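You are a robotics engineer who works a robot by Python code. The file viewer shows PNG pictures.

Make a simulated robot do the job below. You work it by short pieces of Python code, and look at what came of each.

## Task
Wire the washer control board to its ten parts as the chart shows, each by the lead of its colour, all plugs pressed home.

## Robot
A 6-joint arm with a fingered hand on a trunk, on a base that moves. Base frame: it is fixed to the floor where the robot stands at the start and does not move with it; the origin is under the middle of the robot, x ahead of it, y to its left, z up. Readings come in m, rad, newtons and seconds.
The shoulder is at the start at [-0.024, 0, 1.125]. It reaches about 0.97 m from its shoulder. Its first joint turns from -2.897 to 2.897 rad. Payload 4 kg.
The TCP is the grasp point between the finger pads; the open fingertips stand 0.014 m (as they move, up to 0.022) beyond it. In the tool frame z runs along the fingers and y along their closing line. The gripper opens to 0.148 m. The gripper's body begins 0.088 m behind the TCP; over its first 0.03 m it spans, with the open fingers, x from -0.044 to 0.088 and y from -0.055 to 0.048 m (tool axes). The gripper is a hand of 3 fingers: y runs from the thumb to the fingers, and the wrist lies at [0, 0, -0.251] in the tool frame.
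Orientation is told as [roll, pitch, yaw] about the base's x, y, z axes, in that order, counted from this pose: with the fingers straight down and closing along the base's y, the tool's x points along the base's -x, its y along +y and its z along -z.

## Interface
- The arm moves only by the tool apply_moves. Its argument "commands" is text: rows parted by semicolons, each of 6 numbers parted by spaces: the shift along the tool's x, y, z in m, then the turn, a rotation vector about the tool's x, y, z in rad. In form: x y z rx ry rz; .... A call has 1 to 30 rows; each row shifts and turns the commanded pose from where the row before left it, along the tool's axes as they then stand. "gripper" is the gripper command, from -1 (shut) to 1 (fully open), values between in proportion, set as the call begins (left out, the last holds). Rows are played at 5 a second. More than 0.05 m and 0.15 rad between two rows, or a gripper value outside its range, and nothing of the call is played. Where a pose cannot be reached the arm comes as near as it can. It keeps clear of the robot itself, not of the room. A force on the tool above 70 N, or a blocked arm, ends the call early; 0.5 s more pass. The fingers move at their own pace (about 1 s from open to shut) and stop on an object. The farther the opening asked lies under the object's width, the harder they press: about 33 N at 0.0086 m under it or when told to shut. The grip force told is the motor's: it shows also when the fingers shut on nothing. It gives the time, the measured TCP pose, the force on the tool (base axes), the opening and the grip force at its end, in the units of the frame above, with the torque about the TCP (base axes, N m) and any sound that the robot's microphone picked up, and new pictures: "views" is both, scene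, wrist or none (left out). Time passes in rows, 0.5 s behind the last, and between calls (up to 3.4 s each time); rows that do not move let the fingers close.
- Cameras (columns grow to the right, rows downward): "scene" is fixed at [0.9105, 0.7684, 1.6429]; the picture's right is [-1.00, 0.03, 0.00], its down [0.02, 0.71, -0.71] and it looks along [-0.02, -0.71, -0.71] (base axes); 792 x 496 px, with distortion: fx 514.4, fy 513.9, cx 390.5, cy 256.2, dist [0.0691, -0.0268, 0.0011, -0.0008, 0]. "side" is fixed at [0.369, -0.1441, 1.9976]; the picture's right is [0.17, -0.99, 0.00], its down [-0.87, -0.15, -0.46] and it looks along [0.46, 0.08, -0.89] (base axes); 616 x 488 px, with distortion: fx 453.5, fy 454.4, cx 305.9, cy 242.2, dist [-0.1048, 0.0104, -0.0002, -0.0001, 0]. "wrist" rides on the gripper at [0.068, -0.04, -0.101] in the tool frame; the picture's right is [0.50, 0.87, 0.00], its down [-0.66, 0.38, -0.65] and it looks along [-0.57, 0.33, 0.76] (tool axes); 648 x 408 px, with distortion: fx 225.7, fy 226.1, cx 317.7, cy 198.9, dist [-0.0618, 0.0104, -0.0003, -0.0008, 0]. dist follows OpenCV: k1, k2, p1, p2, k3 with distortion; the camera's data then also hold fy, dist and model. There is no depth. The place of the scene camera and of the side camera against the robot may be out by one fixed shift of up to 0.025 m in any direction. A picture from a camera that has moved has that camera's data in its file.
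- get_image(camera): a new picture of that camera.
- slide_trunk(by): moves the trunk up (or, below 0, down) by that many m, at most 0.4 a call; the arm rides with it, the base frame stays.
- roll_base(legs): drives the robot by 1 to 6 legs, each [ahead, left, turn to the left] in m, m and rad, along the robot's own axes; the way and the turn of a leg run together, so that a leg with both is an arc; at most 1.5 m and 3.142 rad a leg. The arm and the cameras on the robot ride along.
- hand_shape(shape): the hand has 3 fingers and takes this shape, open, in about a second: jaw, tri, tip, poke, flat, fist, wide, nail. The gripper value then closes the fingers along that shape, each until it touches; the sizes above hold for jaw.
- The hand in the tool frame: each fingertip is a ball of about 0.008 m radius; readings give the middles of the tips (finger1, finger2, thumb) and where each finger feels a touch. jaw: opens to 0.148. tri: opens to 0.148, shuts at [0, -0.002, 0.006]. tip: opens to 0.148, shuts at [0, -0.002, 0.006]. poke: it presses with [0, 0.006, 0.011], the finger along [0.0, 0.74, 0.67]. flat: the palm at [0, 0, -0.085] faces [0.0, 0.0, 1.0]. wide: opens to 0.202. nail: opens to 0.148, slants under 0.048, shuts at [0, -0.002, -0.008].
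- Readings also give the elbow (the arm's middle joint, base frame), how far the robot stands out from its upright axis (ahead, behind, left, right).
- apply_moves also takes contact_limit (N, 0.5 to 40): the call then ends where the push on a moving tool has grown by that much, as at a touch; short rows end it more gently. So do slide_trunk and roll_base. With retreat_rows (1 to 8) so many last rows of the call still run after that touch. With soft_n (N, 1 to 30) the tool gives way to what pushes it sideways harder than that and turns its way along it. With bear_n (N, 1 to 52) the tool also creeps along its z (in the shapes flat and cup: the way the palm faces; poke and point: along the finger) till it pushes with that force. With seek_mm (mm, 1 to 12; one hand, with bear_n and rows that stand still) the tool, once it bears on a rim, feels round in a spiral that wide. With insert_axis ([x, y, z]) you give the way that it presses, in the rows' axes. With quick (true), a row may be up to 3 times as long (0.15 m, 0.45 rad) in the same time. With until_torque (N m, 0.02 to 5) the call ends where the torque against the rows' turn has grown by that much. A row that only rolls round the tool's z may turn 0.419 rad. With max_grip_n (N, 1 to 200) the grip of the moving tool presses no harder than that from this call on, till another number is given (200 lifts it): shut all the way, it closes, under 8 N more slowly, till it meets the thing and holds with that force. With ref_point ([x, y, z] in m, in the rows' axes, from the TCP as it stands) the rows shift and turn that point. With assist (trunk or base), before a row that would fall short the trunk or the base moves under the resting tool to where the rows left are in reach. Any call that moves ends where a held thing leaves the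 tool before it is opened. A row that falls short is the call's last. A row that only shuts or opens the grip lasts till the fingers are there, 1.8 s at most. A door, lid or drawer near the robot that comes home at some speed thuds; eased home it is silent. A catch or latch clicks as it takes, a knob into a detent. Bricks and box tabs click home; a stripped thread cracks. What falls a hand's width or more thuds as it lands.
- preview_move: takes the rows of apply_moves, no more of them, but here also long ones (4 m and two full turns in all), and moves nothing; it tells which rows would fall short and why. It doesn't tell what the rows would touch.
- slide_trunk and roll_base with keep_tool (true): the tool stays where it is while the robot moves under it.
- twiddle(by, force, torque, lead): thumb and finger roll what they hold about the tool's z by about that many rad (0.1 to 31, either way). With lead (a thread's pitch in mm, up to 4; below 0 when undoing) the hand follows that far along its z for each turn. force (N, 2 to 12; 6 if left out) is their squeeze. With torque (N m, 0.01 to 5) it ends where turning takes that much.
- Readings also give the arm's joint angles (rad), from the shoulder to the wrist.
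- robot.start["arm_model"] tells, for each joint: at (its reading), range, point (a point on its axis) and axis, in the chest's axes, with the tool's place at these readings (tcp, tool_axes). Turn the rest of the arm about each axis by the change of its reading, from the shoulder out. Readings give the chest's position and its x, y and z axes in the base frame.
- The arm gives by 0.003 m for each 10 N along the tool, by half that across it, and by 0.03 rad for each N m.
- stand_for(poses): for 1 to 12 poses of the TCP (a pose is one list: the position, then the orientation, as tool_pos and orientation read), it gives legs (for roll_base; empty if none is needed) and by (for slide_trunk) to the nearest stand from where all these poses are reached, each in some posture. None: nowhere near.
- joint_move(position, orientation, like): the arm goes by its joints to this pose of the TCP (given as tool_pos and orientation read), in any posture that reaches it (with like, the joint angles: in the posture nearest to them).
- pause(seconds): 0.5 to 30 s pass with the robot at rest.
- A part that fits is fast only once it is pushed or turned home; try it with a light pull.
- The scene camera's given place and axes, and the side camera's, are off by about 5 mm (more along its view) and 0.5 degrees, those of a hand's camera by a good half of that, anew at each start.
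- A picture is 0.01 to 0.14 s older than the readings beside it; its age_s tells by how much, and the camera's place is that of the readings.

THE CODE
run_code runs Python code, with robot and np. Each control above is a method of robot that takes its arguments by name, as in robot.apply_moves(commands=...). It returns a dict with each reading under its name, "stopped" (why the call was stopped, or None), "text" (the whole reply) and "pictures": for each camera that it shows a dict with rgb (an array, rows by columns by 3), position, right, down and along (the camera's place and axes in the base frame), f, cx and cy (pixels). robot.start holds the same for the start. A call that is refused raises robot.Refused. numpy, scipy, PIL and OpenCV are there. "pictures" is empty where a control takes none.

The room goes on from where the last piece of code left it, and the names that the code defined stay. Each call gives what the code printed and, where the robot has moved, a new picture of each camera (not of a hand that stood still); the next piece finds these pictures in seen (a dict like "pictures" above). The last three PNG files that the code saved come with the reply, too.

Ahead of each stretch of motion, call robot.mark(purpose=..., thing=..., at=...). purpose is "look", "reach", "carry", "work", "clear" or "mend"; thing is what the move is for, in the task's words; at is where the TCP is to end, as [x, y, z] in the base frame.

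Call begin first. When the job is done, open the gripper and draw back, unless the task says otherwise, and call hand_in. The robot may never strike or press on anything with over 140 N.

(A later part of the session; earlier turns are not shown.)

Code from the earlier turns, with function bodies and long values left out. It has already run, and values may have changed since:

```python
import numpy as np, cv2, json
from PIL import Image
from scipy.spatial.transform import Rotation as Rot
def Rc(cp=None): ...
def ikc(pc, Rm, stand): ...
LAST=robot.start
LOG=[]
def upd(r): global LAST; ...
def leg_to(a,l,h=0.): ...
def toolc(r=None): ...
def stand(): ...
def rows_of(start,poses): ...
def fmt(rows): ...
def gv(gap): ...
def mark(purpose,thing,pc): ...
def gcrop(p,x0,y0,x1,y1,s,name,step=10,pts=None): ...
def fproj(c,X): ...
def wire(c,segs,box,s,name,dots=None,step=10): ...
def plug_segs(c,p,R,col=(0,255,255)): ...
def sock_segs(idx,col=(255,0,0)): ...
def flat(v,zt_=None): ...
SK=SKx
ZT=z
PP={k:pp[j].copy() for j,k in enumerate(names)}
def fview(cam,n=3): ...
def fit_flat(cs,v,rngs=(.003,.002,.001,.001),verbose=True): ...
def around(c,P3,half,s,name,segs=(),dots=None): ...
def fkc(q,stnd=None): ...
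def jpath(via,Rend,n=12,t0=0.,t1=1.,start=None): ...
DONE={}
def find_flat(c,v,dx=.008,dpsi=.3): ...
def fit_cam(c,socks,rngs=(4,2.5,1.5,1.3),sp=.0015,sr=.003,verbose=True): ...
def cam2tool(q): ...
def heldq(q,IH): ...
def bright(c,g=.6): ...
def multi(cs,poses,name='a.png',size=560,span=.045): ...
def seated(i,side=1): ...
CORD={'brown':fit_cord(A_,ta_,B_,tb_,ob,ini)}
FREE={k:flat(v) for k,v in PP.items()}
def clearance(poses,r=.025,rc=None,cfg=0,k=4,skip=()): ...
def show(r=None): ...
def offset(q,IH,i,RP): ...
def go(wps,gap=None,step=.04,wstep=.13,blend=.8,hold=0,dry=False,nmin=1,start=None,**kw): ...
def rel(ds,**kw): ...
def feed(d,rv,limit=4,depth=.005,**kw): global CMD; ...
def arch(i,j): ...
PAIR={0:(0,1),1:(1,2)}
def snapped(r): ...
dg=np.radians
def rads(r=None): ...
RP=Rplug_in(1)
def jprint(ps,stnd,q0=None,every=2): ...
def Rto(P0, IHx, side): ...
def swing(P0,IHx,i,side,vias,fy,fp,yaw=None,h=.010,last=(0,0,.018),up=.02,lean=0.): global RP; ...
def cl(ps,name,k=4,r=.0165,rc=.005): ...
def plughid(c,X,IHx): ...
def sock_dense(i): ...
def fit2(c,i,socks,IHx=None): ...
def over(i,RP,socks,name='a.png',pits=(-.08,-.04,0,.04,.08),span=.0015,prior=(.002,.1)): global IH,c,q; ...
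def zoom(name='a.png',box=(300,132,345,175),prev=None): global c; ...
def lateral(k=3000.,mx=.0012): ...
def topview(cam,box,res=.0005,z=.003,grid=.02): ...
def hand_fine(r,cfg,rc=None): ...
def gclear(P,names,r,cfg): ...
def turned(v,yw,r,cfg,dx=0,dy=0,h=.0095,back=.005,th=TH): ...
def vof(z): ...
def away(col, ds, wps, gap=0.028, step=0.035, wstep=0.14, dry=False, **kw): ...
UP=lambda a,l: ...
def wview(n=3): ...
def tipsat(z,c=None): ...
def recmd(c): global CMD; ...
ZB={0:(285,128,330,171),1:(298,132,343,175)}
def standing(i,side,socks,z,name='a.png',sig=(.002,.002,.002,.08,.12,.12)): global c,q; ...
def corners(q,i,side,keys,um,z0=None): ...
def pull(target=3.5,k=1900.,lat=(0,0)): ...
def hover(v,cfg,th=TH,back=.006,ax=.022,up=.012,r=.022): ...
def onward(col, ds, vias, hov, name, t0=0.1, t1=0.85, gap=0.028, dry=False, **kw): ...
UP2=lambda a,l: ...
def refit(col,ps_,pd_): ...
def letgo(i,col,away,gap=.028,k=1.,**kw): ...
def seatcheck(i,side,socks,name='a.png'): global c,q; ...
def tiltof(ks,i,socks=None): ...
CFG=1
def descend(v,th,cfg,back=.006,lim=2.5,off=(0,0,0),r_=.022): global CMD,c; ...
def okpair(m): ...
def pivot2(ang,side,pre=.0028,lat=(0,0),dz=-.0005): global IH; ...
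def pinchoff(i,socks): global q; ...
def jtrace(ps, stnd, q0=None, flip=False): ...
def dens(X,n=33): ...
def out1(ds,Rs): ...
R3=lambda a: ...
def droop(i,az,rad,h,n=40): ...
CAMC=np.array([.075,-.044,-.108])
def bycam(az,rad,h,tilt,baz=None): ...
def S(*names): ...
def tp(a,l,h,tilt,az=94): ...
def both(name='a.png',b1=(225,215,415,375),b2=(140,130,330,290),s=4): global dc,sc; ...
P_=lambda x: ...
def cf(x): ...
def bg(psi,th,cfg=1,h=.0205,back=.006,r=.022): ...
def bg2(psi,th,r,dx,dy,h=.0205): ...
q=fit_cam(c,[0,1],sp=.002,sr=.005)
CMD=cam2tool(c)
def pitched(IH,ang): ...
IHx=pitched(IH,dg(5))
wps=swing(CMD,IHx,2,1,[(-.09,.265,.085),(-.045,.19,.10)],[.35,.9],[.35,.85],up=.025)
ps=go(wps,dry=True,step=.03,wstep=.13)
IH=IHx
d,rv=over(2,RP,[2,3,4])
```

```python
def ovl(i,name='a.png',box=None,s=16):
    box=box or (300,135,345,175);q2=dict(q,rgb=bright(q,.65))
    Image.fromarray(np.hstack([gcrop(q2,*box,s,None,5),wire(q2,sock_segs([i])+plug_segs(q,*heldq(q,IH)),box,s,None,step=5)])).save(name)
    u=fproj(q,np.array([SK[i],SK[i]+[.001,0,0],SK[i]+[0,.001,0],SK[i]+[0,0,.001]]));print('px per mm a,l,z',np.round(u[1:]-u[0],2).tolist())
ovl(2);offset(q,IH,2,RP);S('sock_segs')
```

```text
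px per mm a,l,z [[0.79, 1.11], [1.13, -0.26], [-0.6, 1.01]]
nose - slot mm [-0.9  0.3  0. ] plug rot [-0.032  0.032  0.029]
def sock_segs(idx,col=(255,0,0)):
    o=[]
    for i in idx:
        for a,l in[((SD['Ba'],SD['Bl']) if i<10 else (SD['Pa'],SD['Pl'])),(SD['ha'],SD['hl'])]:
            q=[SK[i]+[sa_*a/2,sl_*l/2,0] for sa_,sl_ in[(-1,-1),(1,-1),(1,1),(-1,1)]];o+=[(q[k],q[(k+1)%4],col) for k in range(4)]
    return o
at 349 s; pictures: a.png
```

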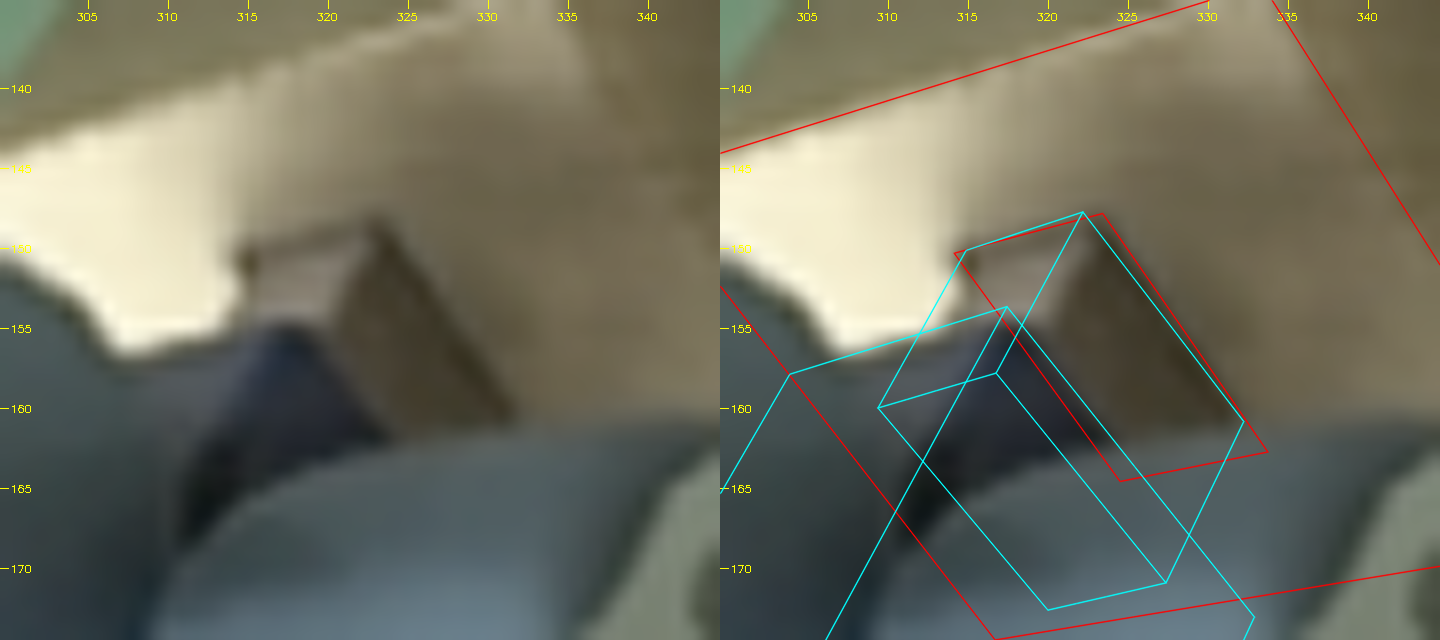

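```python
r=rel([[-.0003,.0004,.0002]]+[[0,0,-.0016]]*5,contact_limit=5);zoom(box=ZB[CFG]);print(rads());m_=pinchoff(2,[2,3,4])
```

```text
t 350.7 tcp [-0.0017  0.1612  0.9118] F [-0.8  0.4  0.5] gap 0.013 grip 15.2 | stopped in row 4: the force on the tool changed by as much as was aske | 
    tips [[0.001, 0.0023, -0.0002], [-0.0112, 0.0118, 0.006], [-0.0001, -0.0132, 0.0051]] touch [[-0.0038, 0.004, 0.0085], [-0.0095, 0.0071, 0.0063], [-0.0027, -0.009, 0.0056]]
    off command mm [0. 0. 0.]
r [ 2.5 16.3 13.2] touch [1, 1, 1]
socket fit mm [0.3 2.1 0.4] n 24 rms 0.35
pinch - slot mm [ 0.6  6.3 25.9] hand tilt 28.9
at 351 s; pictures: scene, wrist, side, a.png
```

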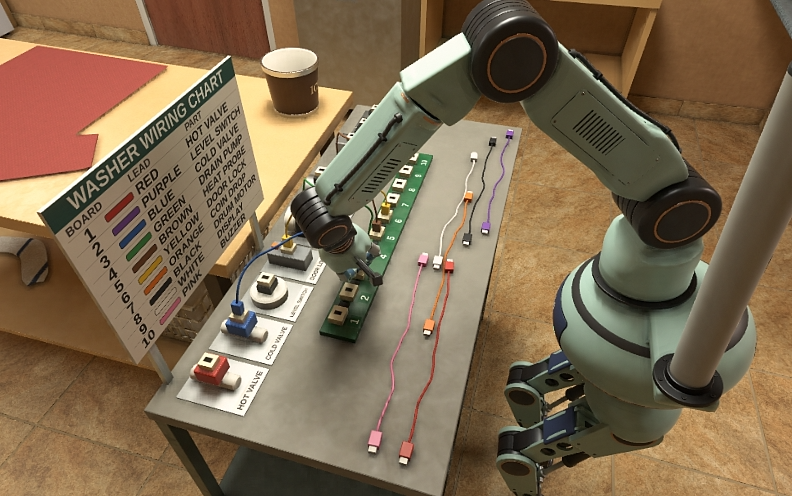

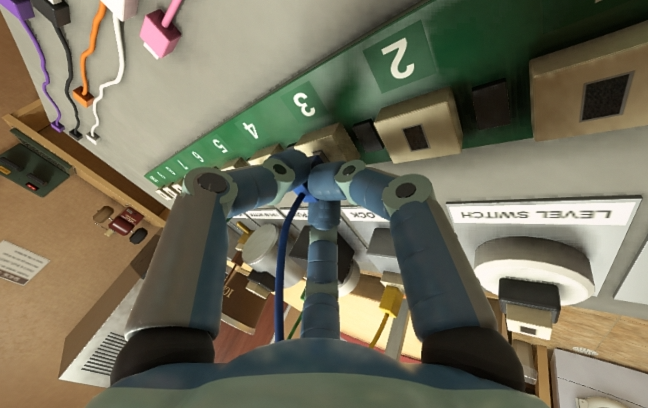

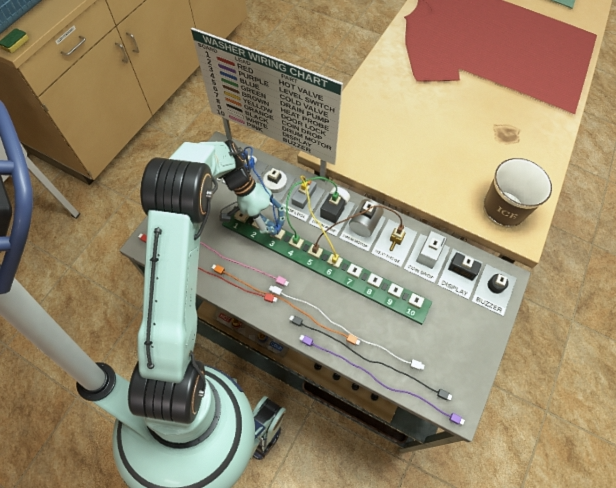

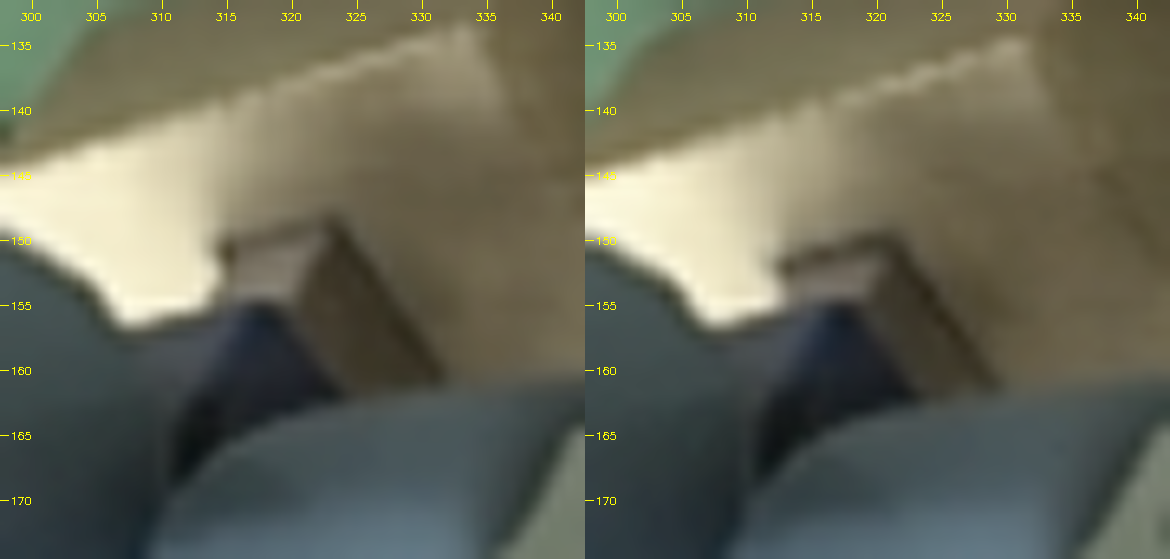

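```python
r=pivot2(dg(15),1,lat=(-.0002,-.0012));zoom(box=ZB[CFG]);m_=pinchoff(2,[2,3,4])
```

```text
t 352.4 tcp [-0.0014  0.1579  0.9132] F [-0.6 -1.1  3.3] gap 0.0135 grip 15.5 |  | 
    tips [[0.001, 0.0023, -0.0002], [-0.0112, 0.0118, 0.006], [-0.0001, -0.0132, 0.0051]] touch [[-0.0034, 0.0019, 0.006], [-0.0104, 0.0079, 0.006], [-0.0013, -0.0091, 0.0058]]
    off command mm [ 0.5 -1.2  2.9]
r [ 2.5 16.3 13.2] touch [1, 1, 1]
socket fit mm [0.1 0.3 0.5] n 28 rms 0.35
pinch - slot mm [ 0.6  1.9 24.3] hand tilt 14.1
at 352 s; pictures: scene, wrist, side, a.png
```

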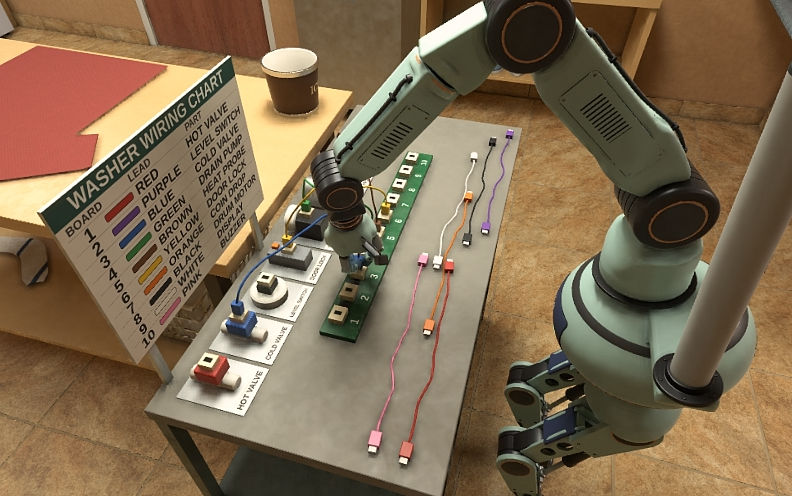

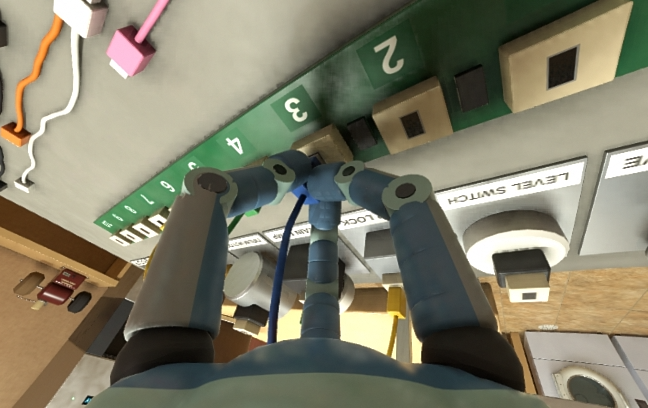

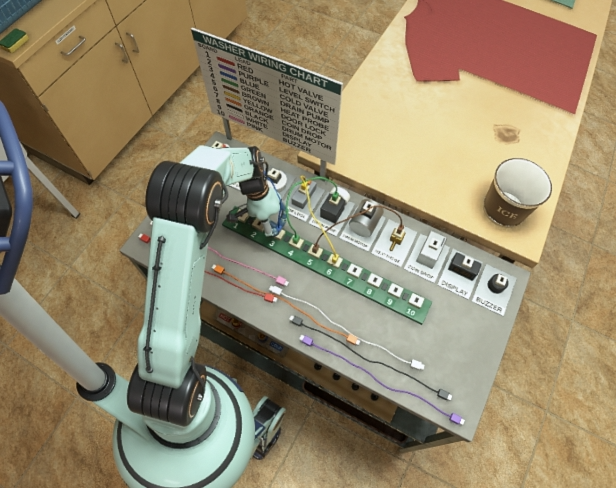

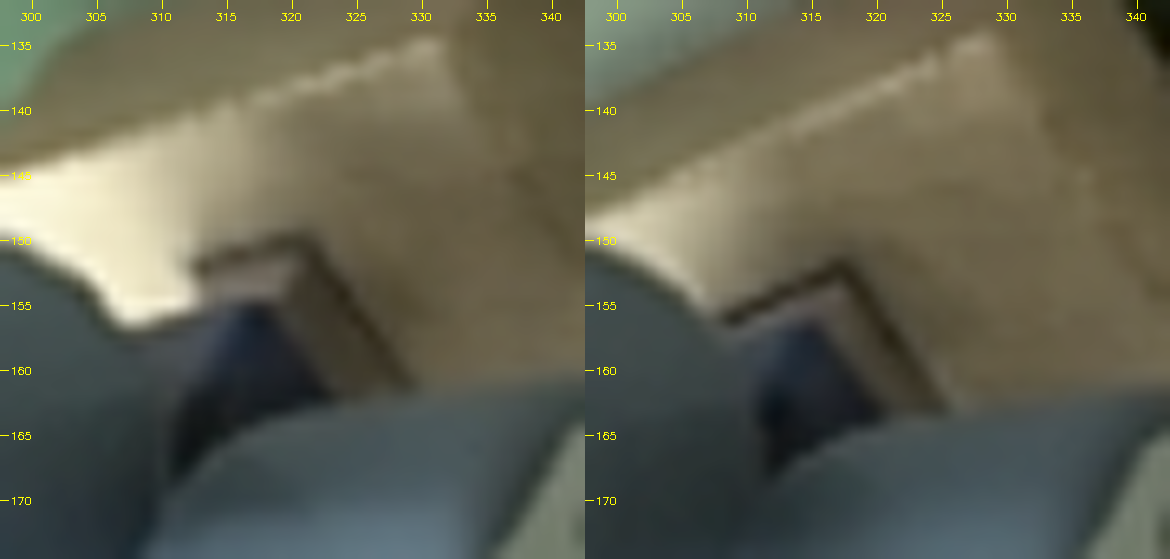

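```python
def press(lat=(0,0),lim=23,grip=23,n=3,gap=.009):
    r=rel([[lat[0],lat[1],-.003]]+[[0,0,-.004]]*n,contact_limit=lim,gripper=gv(gap),max_grip_n=grip);print('snap',snapped(r),rads());return r
r=press((0,.0005));ok=snapped(r)
if ok: r=pull(4);print(rads())
zoom(box=ZB[CFG]);m_=pinchoff(2,[2,3,4])
```

```text
t 353.7 tcp [-0.002   0.1616  0.9054] F [-3.1  4.7 19.7] gap 0.0139 grip 20.3 |  | snap
    tips [[-0.0002, 0.0024, -0.0019], [-0.0109, 0.0119, 0.0057], [-0.0001, -0.0132, 0.0051]] touch [[-0.0051, 0.0013, 0.0037], [-0.0088, 0.0081, 0.0051], [-0.0025, -0.0084, 0.0051]]
    heard: snap
    off command mm [-0.2  1.9 10.1]
snap True r [ 2.4 16.1 13.2] touch [1, 1, 1]
t 355.4 tcp [-0.0001  0.1576  0.9068] F [-0.2  3.2 -4.5] gap 0.0131 grip 17.0 |  | 
    tips [[0.0007, 0.0009, -0.0006], [-0.011, 0.013, 0.0053], [-0.0001, -0.0132, 0.0051]] touch [[-0.0038, 0.0021, 0.0066], [-0.0079, 0.0073, 0.0046], [-0.0016, -0.0091, 0.0051]]
    off command mm [ 1.7 -2.1 -1. ]
r [ 1.1 17.  13.2] touch [1, 1, 1]
socket fit mm [-0.   1.4 -0.6] n 7 rms 0.10
pinch - slot mm [ 1.4  3.6 17.9] hand tilt 13.8
at 355 s; pictures: scene, wrist, side, a.png
```

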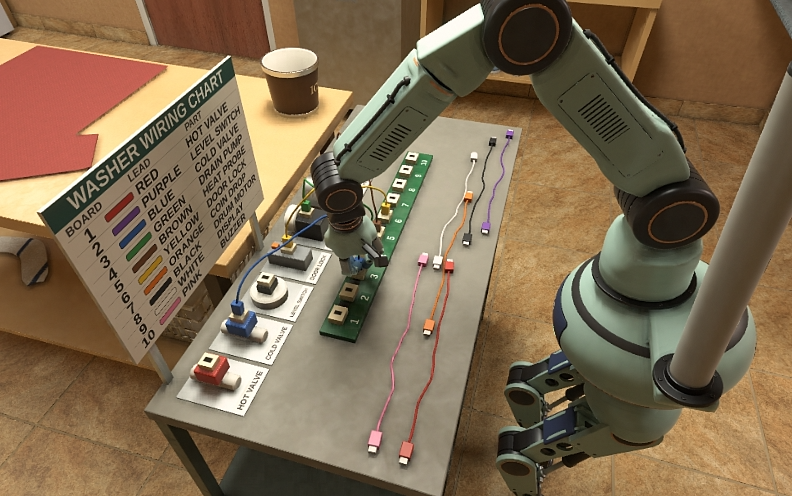

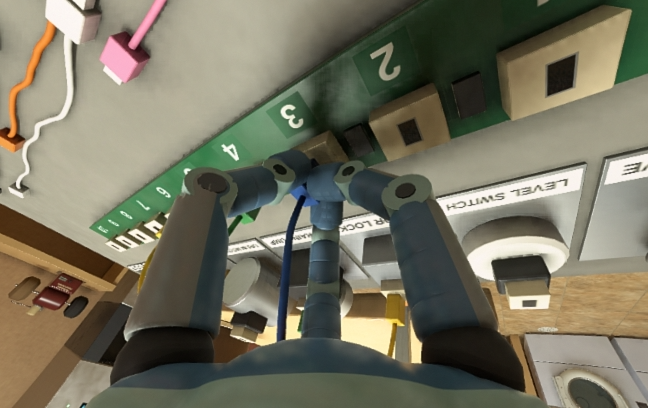

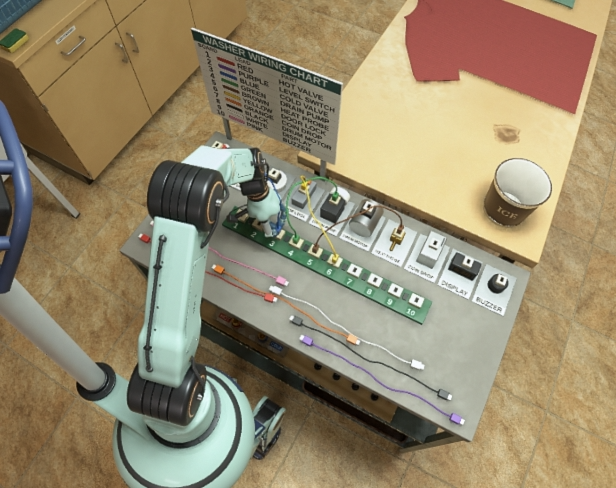

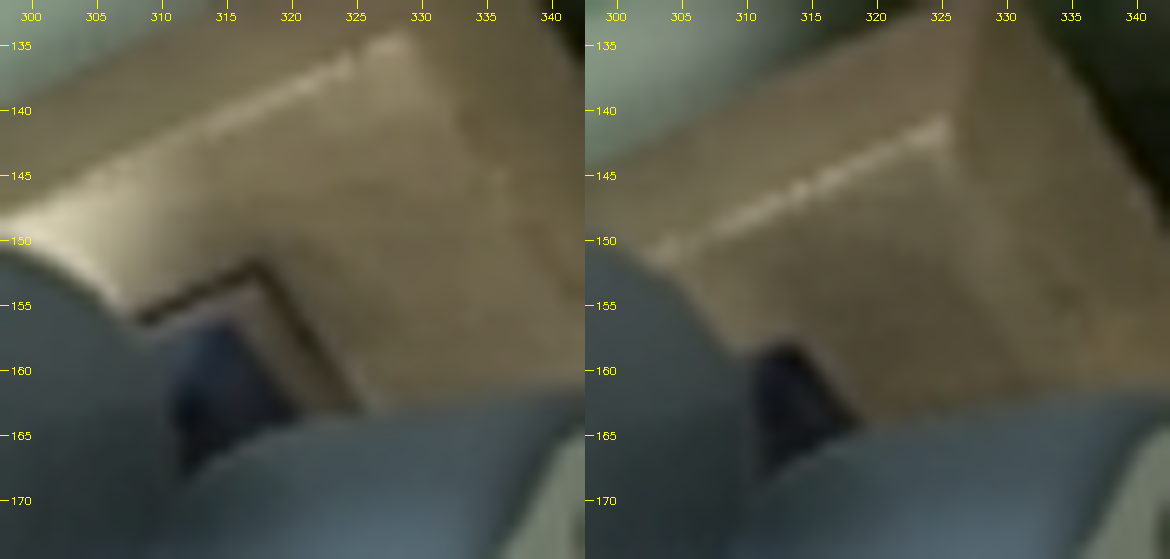

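```python
sc=fview('scene');dc=fview('side')
for nm in('orangeR','blackR','whiteR','purpleR','blackL','purpleL','whiteL','orangeL'):
    PP[nm]=fit_flat([sc,dc],PP[nm],rngs=(.002,.001),verbose=False);FREE[nm]=flat(PP[nm]);print(nm,np.round(PP[nm],4))
v=PP['orangeR'];PT=turned(v,dg(43),.0205,0,-.011,-.005);ST2=np.array([-.473,-.27,0])
print(PT[0]-[0,0,ZT],ikc(*PT,ST2)[0][0].round(2),'cam',PT[0]+PT[1]@CAMC-[0,0,ZT],LAST['joint angles'])
Image.fromarray(np.hstack([topview(sc,(-.26,-.08,-.30,-.04),.0004),topview(dc,(-.26,-.08,-.30,-.04),.0004)])).save('a.png')
CORD['blue']=arch(2,11);print(np.round(CORD['blue'][::3]-[0,0,ZT],3).tolist())
```

```text
orangeR [-0.1678 -0.1661 -1.5144]
blackR [-0.1867 -0.4235 -1.5354]
whiteR [-0.1511 -0.3359 -1.4096]
purpleR [-0.226  -0.4722 -1.5639]
blackL [-0.1931 -0.0198  1.5644]
purpleL [-0.2261 -0.0678  1.552 ]
whiteL [-0.1459  0.0677  1.6535]
orangeL [-0.1682  0.2382  1.6153]
[-0.1722 -0.1518  0.0212] [-0.91  0.62  0.    2.42 -1.47  0.98 -0.01] cam [-0.2634 -0.1683  0.1243] [-0.26, 0.548, 0.0, 1.777, -0.375, 0.796, 0.066]
[[0.0, 0.15, 0.048], [0.005, 0.156, 0.095], [0.021, 0.174, 0.136], [0.045, 0.203, 0.166], [0.074, 0.237, 0.183], [0.102, 0.275, 0.184], [0.128, 0.312, 0.168], [0.147, 0.34, 0.135], [0.153, 0.35, 0.089]]
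at 355 s; pictures: a.png
```

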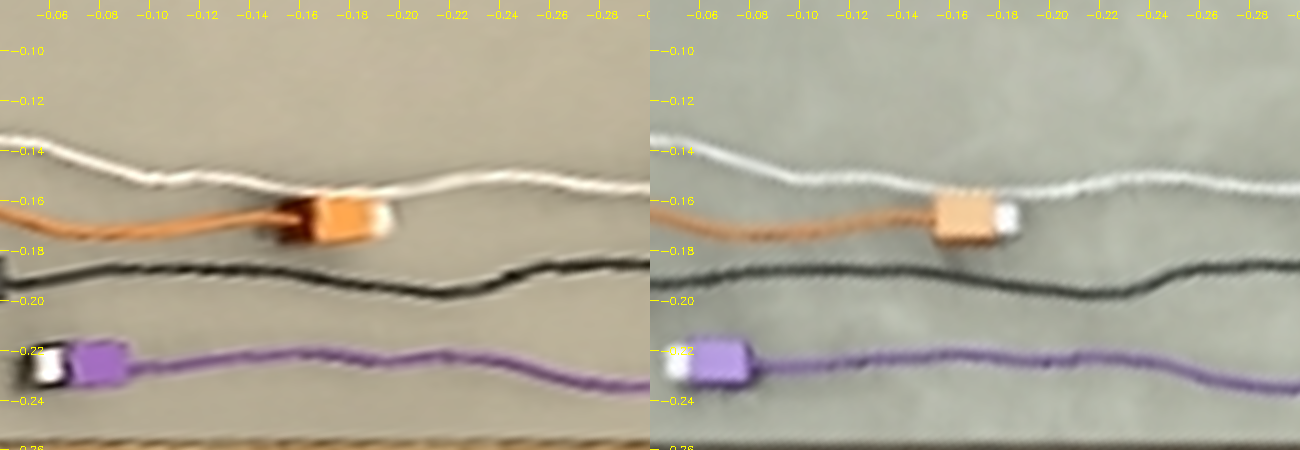

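```python
DONE[2]='blue';dl=stand()[1]-ST2[1];print(dl)
hov=PT[0]-PT[1][:,2]*.012+[0,0,.028];end=hov+[0,dl,.03]
ds=[np.array(x) for x in([0,0,.002],[0,.002,.007],[-.002,.010,.012],[-.007,.016,.010])];p1=CMD[0]+np.sum(ds,0)
wps=jpath([np.array([-.04,.208,ZT+.088]),np.array([-.11,.215,ZT+.10]),end],PT[1],t0=.25,t1=1,start=(p1,CMD[1]))
ps=away('blue',ds,wps,gap=.025,dry=True,step=.03)
for p,R in ps: print(np.round(p-[0,0,ZT],3),'cam',np.round(p+R@CAMC-[0,0,ZT],3),clearance([(p,R)],r=.0205,cfg=1,k=2))
```

```text
0.35602978556503173
Traceback (most recent call last):
  File "code281", line 5, in <module>
    wps=jpath([np.array([-.04,.208,ZT+.088]),np.array([-.11,.215,ZT+.10]),end],PT[1],t0=.25,t1=1,start=(p1,CMD[1]))
  File "code20", line 12, in jpath
    u=np.clip((t-t0)/(t1-t0),0,1);R=R0 if u<=0 else Rend if u>=1 else fkc(qa+(qb-qa)*u)[1]
                                                                      ~~~^^^^^^^^^^^^^^
  File "code20", line 4, in fkc
    Rb=Rz(stnd[2]);C=Rb@CR0;o=np.array([stnd[0],stnd[1],0])+Rb@CH0;p,R=fk(q);return C@p+o,C@R
                                                                       ~~^^^
  File "code5", line 15, in fk
    out.append(R@PT[i]+t)
                 ~~^^^
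IndexError: tuple index out of range
at 355 s; pictures: none, as the robot has not moved
```

```python
S('fk','ik','fkc')
import types,dis
def gl(fn):
    out=set()
    def walk(co):
        for ins in dis.get_instructions(co):
            if ins.opname=='LOAD_GLOBAL': out.add(ins.argval)
        for k in co.co_consts:
            if isinstance(k,types.CodeType): walk(k)
    walk(fn.__code__);return out
mine=set('A B X W O S f z t EX R0 R1 R2 P_ keys um pl nz tp both bg bg2 sv hov dl ds end ok press pitched ovl v w m i ini a_ b_ tb rd r2 PT PG ST2 p0 p1 p R a b o z0 zb vb cf ps_ pd_ pw_ nose_ rear_ L m_ sd A_ B_ P0 IHx wps ps s0 P psi th dx cfg s d nm sg gl io'.split())
use={}
for nm,fn in list(globals().items()):
    fs=[fn] if isinstance(fn,types.FunctionType) else [x for x in vars(fn).values() if isinstance(x,types.FunctionType)] if nm=='Rod' else []
    for x in fs:
        if x.__globals__ is globals():
            for g in gl(x)&mine: use.setdefault(g,[]).append(nm)
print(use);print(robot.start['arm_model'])
```

```text
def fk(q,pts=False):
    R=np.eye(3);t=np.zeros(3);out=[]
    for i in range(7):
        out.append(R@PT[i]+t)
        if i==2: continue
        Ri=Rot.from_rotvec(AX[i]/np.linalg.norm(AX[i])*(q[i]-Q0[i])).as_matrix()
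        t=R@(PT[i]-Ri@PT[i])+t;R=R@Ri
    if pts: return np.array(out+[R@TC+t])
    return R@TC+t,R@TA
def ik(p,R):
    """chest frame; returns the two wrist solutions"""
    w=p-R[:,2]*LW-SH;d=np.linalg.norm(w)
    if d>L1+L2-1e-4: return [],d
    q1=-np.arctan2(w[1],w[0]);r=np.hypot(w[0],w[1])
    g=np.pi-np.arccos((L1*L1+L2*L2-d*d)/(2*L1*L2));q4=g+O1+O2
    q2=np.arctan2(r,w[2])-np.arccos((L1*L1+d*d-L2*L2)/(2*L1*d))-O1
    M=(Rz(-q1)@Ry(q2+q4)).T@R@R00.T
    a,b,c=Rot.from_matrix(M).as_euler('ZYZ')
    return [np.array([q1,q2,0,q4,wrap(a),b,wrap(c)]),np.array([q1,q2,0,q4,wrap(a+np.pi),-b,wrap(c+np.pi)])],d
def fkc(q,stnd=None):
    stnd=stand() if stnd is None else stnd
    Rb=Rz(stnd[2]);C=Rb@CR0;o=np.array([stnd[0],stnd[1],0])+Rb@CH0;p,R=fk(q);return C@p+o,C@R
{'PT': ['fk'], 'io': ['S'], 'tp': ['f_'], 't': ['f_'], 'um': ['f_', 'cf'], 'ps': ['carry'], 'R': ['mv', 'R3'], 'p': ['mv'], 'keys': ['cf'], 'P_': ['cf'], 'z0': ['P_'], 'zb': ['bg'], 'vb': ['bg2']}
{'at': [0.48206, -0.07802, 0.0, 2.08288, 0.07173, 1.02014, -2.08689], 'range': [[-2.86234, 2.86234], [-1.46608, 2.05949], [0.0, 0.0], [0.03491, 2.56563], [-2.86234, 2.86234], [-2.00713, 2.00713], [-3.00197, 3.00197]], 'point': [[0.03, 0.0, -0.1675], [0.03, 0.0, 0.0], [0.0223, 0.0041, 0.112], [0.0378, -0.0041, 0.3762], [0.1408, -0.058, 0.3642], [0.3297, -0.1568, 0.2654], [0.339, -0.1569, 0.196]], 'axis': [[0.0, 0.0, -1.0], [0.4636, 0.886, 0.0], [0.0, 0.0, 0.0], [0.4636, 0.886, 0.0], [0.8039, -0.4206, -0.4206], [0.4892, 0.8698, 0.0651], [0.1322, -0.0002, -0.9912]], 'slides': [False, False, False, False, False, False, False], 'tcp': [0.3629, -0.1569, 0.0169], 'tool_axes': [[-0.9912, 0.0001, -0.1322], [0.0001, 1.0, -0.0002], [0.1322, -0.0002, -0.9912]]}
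at 355 s; pictures: none, as the robot has not moved
```

```python
PO=PT;PT=np.array(robot.start['arm_model']['point']);print(fkc(np.array(LAST['joint angles']))[0]-toolc()[0])
wps=jpath([np.array([-.04,.208,ZT+.088]),np.array([-.11,.215,ZT+.10]),end],PO[1],t0=.25,t1=1,start=(p1,CMD[1]))
ps=away('blue',ds,wps,gap=.025,dry=True,step=.03)
for p,R in ps: print(np.round(p-[0,0,ZT],3),'cam',np.round(p+R@CAMC-[0,0,ZT],3),clearance([(p,R)],r=.0205,cfg=1,k=2))
# names that my helpers rely on
KEEP=sorted({g for fn in list(globals().values()) if isinstance(fn,types.FunctionType) and fn.__globals__ is globals() for g in gl(fn) if g in globals() and not callable(globals()[g]) and not isinstance(globals()[g],types.ModuleType)});print(KEEP)
```

```text
[-0.0045 -0.001   0.0005]
21 rows margin 0.11 reach 0.521 jump 0.08 [((-4.7, 0, 21), 'cord blue'), ((32.0, 0, 12), 'plug2'), ((38.6, 0, 0), 'sock1'), ((48.0, 0, 12), 'sock2')]
[-0.002  0.16   0.05 ] cam [-0.074  0.231  0.144] [((-3.7, 0, 44), 'cord blue'), ((-1.8, 0, 12), 'plug2')]
[-0.002  0.162  0.057] cam [-0.074  0.233  0.151] [((-4.2, 0, 36), 'cord blue'), ((-0.3, 0, 12), 'plug2')]
[-0.004  0.172  0.069] cam [-0.076  0.243  0.163] [((0.9, 0, 36), 'cord blue'), ((9.1, 0, 12), 'plug2')]
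[-0.011  0.188  0.079] cam [-0.083  0.259  0.173] [((-8.8, 0, 22), 'cord blue'), ((24.3, 0, 12), 'plug2')]
[-0.022  0.196  0.083] cam [-0.094  0.267  0.177] [((-4.7, 0, 21), 'cord blue'), ((32.0, 0, 12), 'plug2')]
[-0.043  0.206  0.088] cam [-0.115  0.278  0.182] [((13.8, 0, 20), 'cord blue'), ((46.1, 0, 12), 'plug2')]
[-0.056  0.21   0.091] cam [-0.133  0.278  0.184] [((28.5, 0, 20), 'cord blue'), ((55.9, 0, 12), 'plug2')]
[-0.066  0.211  0.092] cam [-0.147  0.275  0.185] [((39.6, 0, 20), 'cord blue'), ((62.7, 0, 12), 'plug2')]
[-0.075  0.211  0.094] cam [-0.16   0.271  0.185] [((51.5, 0, 20), 'cord blue'), ((68.0, 0, 0), 'board')]
[-0.084  0.212  0.096] cam [-0.173  0.267  0.187] [((64.3, 0, 20), 'cord blue'), ((72.7, 0, 12), 'board')]
[-0.093  0.213  0.097] cam [-0.186  0.262  0.188] [((74.1, 0, 0), 'table'), ((75.9, 0, 12), 'board')]
[-0.102  0.214  0.099] cam [-0.198  0.257  0.19 ] [((75.2, 0, 4), 'orangeL'), ((75.3, 0, 0), 'table')]
[-0.111  0.215  0.099] cam [-0.209  0.25   0.191] [((70.7, 0, 4), 'orangeL'), ((75.7, 0, 0), 'table')]
[-0.12   0.214  0.098] cam [-0.22   0.243  0.191] [((66.4, 0, 2), 'orangeL'), ((74.6, 0, 0), 'table')]
[-0.129  0.214  0.096] cam [-0.229  0.235  0.19 ] [((63.0, 0, 1), 'orangeL'), ((73.0, 0, 0), 'table')]
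[-0.138  0.213  0.095] cam [-0.239  0.228  0.189] [((61.1, 0, 0), 'orangeL'), ((71.6, 0, 0), 'table')]
[-0.147  0.213  0.093] cam [-0.247  0.22   0.189] [((60.4, 0, 0), 'orangeL'), ((70.3, 0, 0), 'table')]
[-0.156  0.212  0.091] cam [-0.254  0.212  0.189] [((60.0, 0, 0), 'orangeL'), ((69.1, 0, 0), 'table')]
[-0.165  0.211  0.089] cam [-0.261  0.205  0.189] [((59.0, 0, 12), 'orangeL'), ((68.0, 0, 0), 'table')]
[-0.174  0.211  0.088] cam [-0.267  0.198  0.19 ] [((55.9, 0, 12), 'orangeL'), ((67.0, 0, 0), 'table')]
[-0.179  0.211  0.087] cam [-0.27   0.194  0.19 ] [((54.6, 0, 12), 'orangeL'), ((66.5, 0, 0), 'table')]
['AX', 'BACK', 'Bl', 'CAL', 'CAMC', 'CAMN2', 'CAMP', 'CAMP0', 'CAMR', 'CF', 'CFG', 'CH0', 'CMD', 'CORD', 'CP', 'CR0', 'D0', 'D0a', 'DB', 'DC', 'DIM', 'DONE', 'DP', 'FD', 'FM', 'FREE', 'HE', 'IH', 'IH0', 'L1', 'L2', 'LAST', 'LC', 'LEADS', 'LOG', 'LW', 'O1', 'O2', 'OBS', 'PAIR', 'PP', 'PT', 'Pl', 'Q0', 'R', 'R00', 'RCFG', 'RNG', 'RP', 'S0', 'S0a', 'SB', 'SC', 'SD', 'SH', 'SK', 'SN', 'SP', 'TA', 'TC', 'VIEWS', 'W0', 'Wobs', 'Xm', 'ZP', 'ZT', 'bl', 'bt', 'bw', 'c', 'dc', 'dk', 'keys', 'names', 'nl', 'nt', 'nw', 'p', 'ps', 'pv', 'q', 'rg', 'robot', 'sc', 'sk_', 't', 't_', 'tip_d', 'tip_s', 'tips', 'um', 'vb', 'xb0', 'z0', 'zb', 'zh']
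at 355 s; pictures: none, as the robot has not moved
```

```python
print(robot.preview_move(commands=fmt(rows_of(CMD,ps)))['text'][:300])
r=away('blue',ds,wps,gap=.025,step=.03,contact_limit=None) if False else away('blue',ds,wps,gap=.025,step=.03)
both(b1=(215,190,425,375),b2=(200,120,400,305))
```

```text
every row is in reach
fingertips at the last pose, as now bent (base frame): [[0.788, 0.155, 0.946], [0.797, 0.163, 0.933], [0.795, 0.143, 0.953]]
21 rows margin 0.11 reach 0.521 jump 0.08 [((-4.7, 0, 21), 'cord blue'), ((32.0, 0, 12), 'plug2'), ((38.6, 0, 0), 'sock1'), ((48.0, 0, 12), 'sock2')]
t 360.1 tcp [-0.178   0.2108  0.9439] F [0.3 0.9 0.2] gap 0.0261 grip 0.0 |  | 
    off command mm [ 0.9  0.2 -2.8]
at 360 s; pictures: scene, wrist, side, a.png
```

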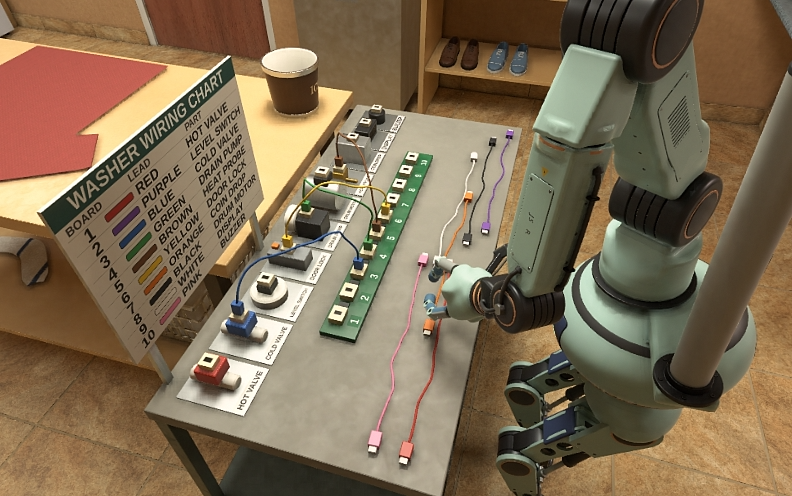

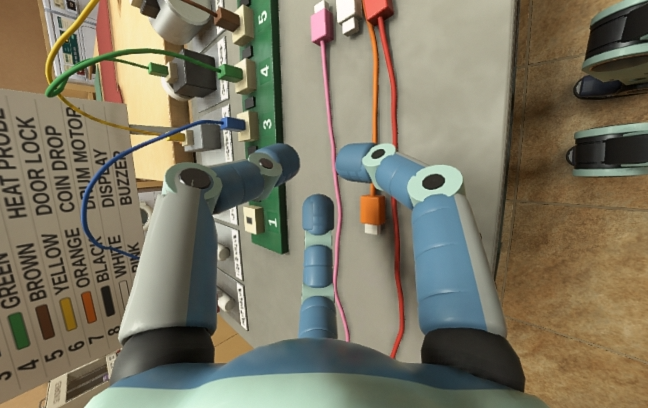

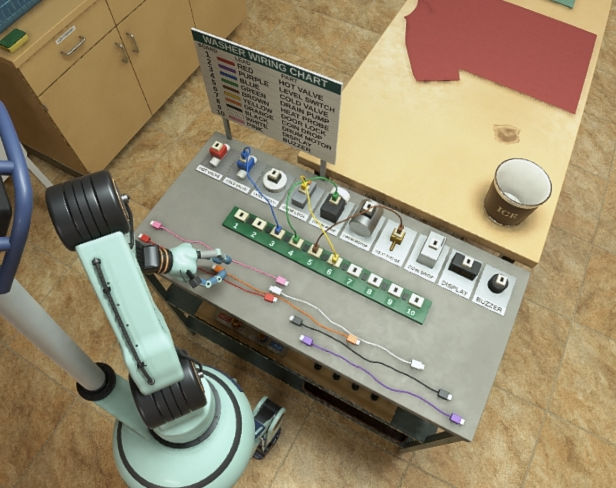

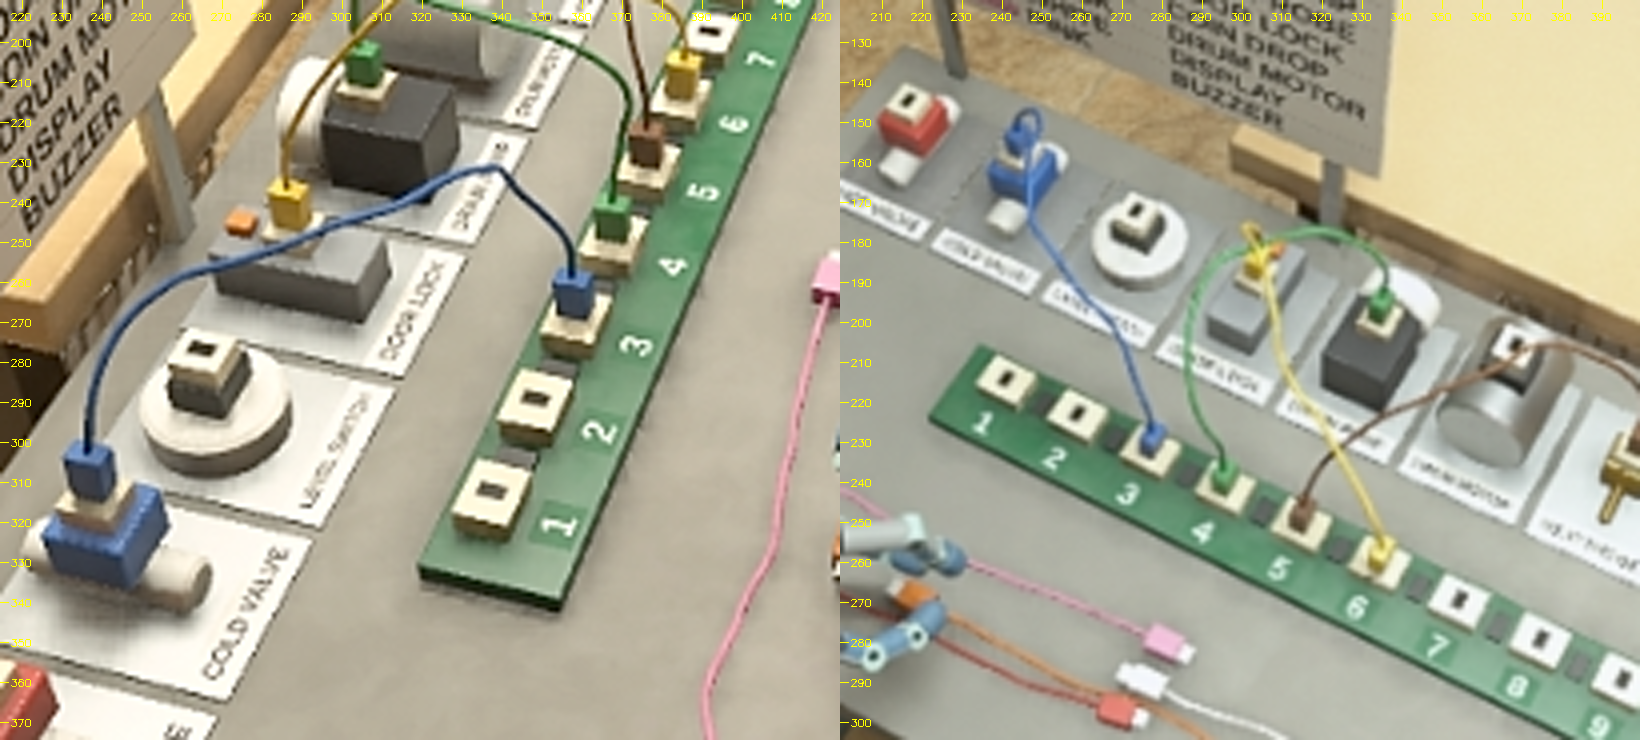

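```python
sc=fview('scene',6);dc=fview('side',6);c=wview(4)
refit('blue',[(237,295),(238,282),(243,270),(252,261),(265,257),(280,252),(295,247),(310,242),(322,236),(333,232),(340,233),(348,241),(355,249),(357.5,256)],[(277,224),(274,214),(269,201),(262,193),(254,183),(248,173),(247,163),(248,153),(249,149),(246,147)])
for i in(2,3,4,5,11,13,14,16): tiltof([sc,dc],i)
q=fit_cam(c,[0,1,2,3],sp=.002,sr=.005);multi([dict(q,rgb=bright(q,.8)),sc,dc],[seated(2)],'a.png',450,.03);multi([sc,dc],[seated(11)],'b.png',450,.03)
```

```text
blue [[0.004, 0.153, 0.08], [0.011, 0.163, 0.109], [0.017, 0.177, 0.137], [0.021, 0.198, 0.161], [0.03, 0.226, 0.174], [0.046, 0.253, 0.178], [0.07, 0.274, 0.176], [0.097, 0.29, 0.171], [0.125, 0.304, 0.163], [0.144, 0.322, 0.145], [0.149, 0.339, 0.118]]
pose [0.0013 0.1486 0.0376] nose dir [-0.0102  0.0782 -0.9969] psi 1.701 width dir [-0.9947 -0.1031  0.0021] rms 0.66
   -> board socket 3 tilt a,l deg [ 0.6 -4.5] nose short mm 1.0
pose [0.0005 0.0893 0.0371] nose dir [ 0.0361  0.0335 -0.9988] psi 0.747 width dir [-0.9926 -0.1146 -0.0397] rms 0.70
   -> board socket 4 tilt a,l deg [-2.1 -1.9] nose short mm 0.4
pose [0.001  0.0298 0.0377] nose dir [ 0.0041  0.0278 -0.9996] psi 1.423 width dir [-0.9927 -0.1207 -0.0075] rms 0.67
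   -> board socket 5 tilt a,l deg [-0.2 -1.6] nose short mm 1.0
pose [-0.0009 -0.0306  0.0383] nose dir [ 0.1222  0.06   -0.9907] psi 0.456 width dir [-0.9885 -0.0823 -0.1269] rms 0.65
   -> board socket 6 tilt a,l deg [-7.  -3.4] nose short mm 1.9
pose [0.152  0.3491 0.0789] nose dir [-0.072   0.0785 -0.9943] psi 2.313 width dir [-0.9966 -0.0466  0.0685] rms 0.83
   -> the cold valve tilt a,l deg [ 4.1 -4.5] nose short mm 1.7
pose [0.1532 0.1493 0.0593] nose dir [ 0.0183  0.0898 -0.9958] psi 1.370 width dir [-0.9966 -0.0779 -0.0253] rms 0.65
   -> the door lock tilt a,l deg [-1.  -5.1] nose short mm 0.8
pose [0.1521 0.0504 0.075 ] nose dir [-0.0671  0.0127 -0.9977] psi 2.955 width dir [-0.9955 -0.0677  0.0661] rms 0.73
   -> the drain pump tilt a,l deg [ 3.8 -0.7] nose short mm 0.9
pose [ 0.1554 -0.1544  0.0556] nose dir [-0.0045  0.0016 -1.    ] psi 2.795 width dir [-0.9997 -0.0242  0.0045] rms 0.75
   -> the heat probe tilt a,l deg [ 0.3 -0.1] nose short mm -1.1
cam fit mm [-0.2036  0.7717  0.7155] rot [-0.0018  0.0016 -0.0005] n 116 rms 0.53
at 360 s; pictures: a.png, b.png
```

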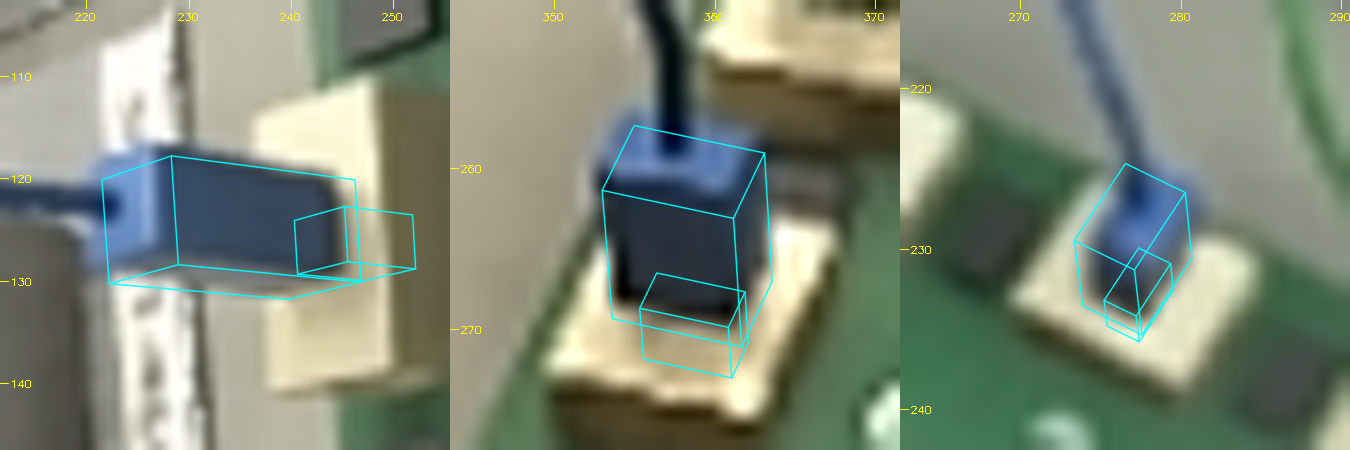

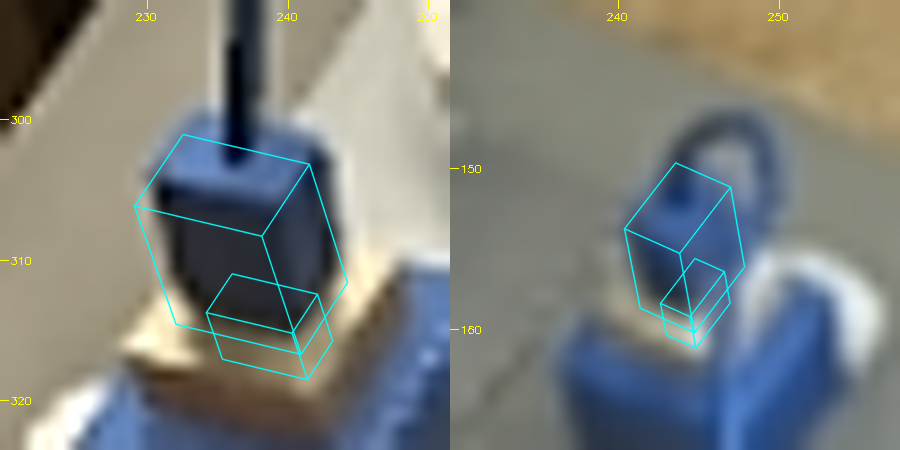

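```python
CFG=0
mark('reach','orange lead, plug',hov)
r=upd(robot.roll_base(legs=[leg_to(-.473,-.27)]));CMD=toolc();show();print(stand())
c=wview(4);w=find_flat(c,PP['orangeR'],dx=.008,dpsi=.15);around(c,flat(w)[0],70,6,'a.png',plug_segs(c,*flat(w)))
```

```text
t 363.6 tcp [-0.1765 -0.1502  0.945 ] F [-0.3 -0.5 -0.2] gap 0.0261 grip 0.1 |  | 
[-0.469  -0.2743  0.0063]
flat [-0.1653 -0.1669 -1.5286] moved [ 0.0024 -0.0008 -0.0143]
at 364 s; pictures: scene, wrist, side, a.png
```

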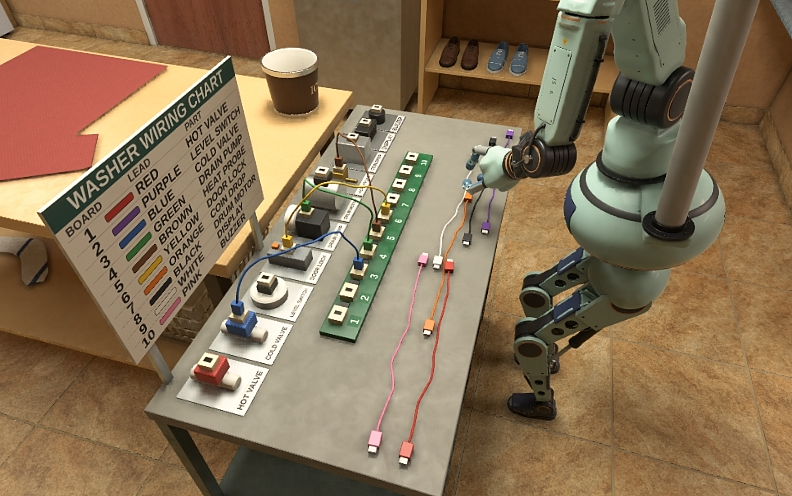

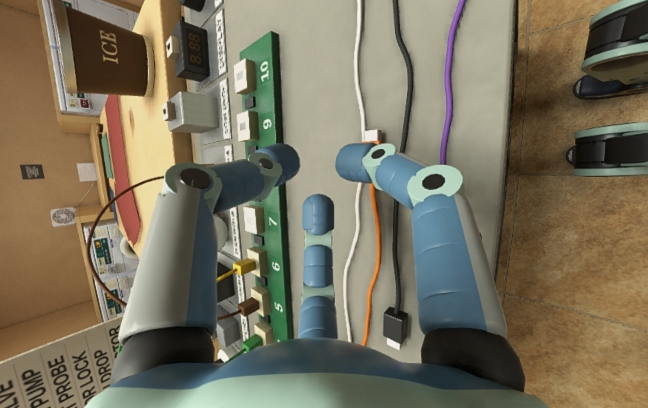

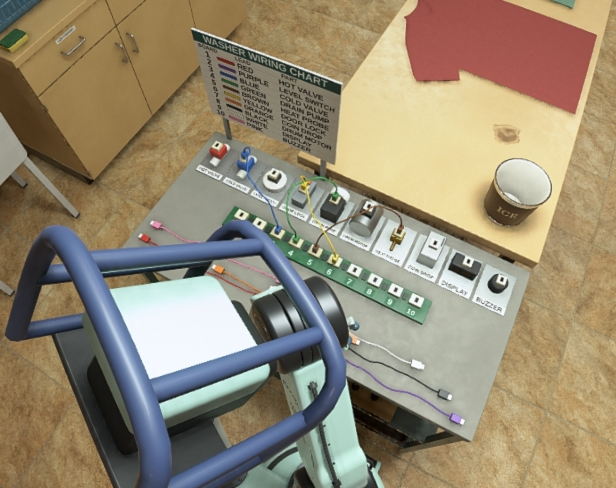

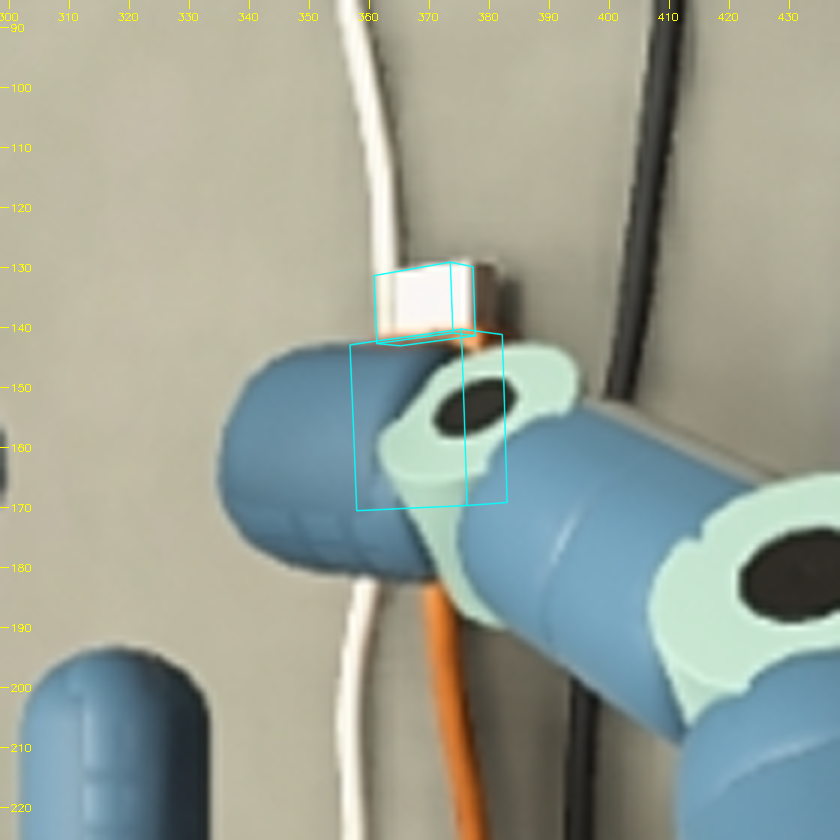

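```python
q=fit_cam(c,[5,6,7,8,9],sp=.003,sr=.005);v=PP['orangeR'].copy()
around(q,flat(v)[0],70,6,'b.png',plug_segs(q,*flat(v)))
hov=PO[0]-PO[1][:,2]*.008+[0,0,.020];CMD=cam2tool(q)
r=go([(hov,PO[1])],step=.015,hold=2)
c=wview(4);q=fit_cam(c,[5,6,7,8,9],sp=.003,sr=.005);around(q,flat(v)[0],70,6,'a.png',plug_segs(q,*flat(v)))
```

```text
cam fit mm [-0.2893  1.6646  0.57  ] rot [ 0.      0.0035 -0.0018] n 165 rms 0.43
6 rows margin 0.12 reach 0.322 jump 0.04
t 364.9 tcp [-0.177  -0.147   0.9069] F [-0.   0.1 -0.1] gap 0.0261 grip 0.0 |  | 
    off command mm [-0.3  0.5  0.8]
cam fit mm [-1.1212  0.065   1.4446] rot [-0.0014  0.0053 -0.0005] n 96 rms 0.55
at 365 s; pictures: scene, wrist, side, b.png, a.png
```

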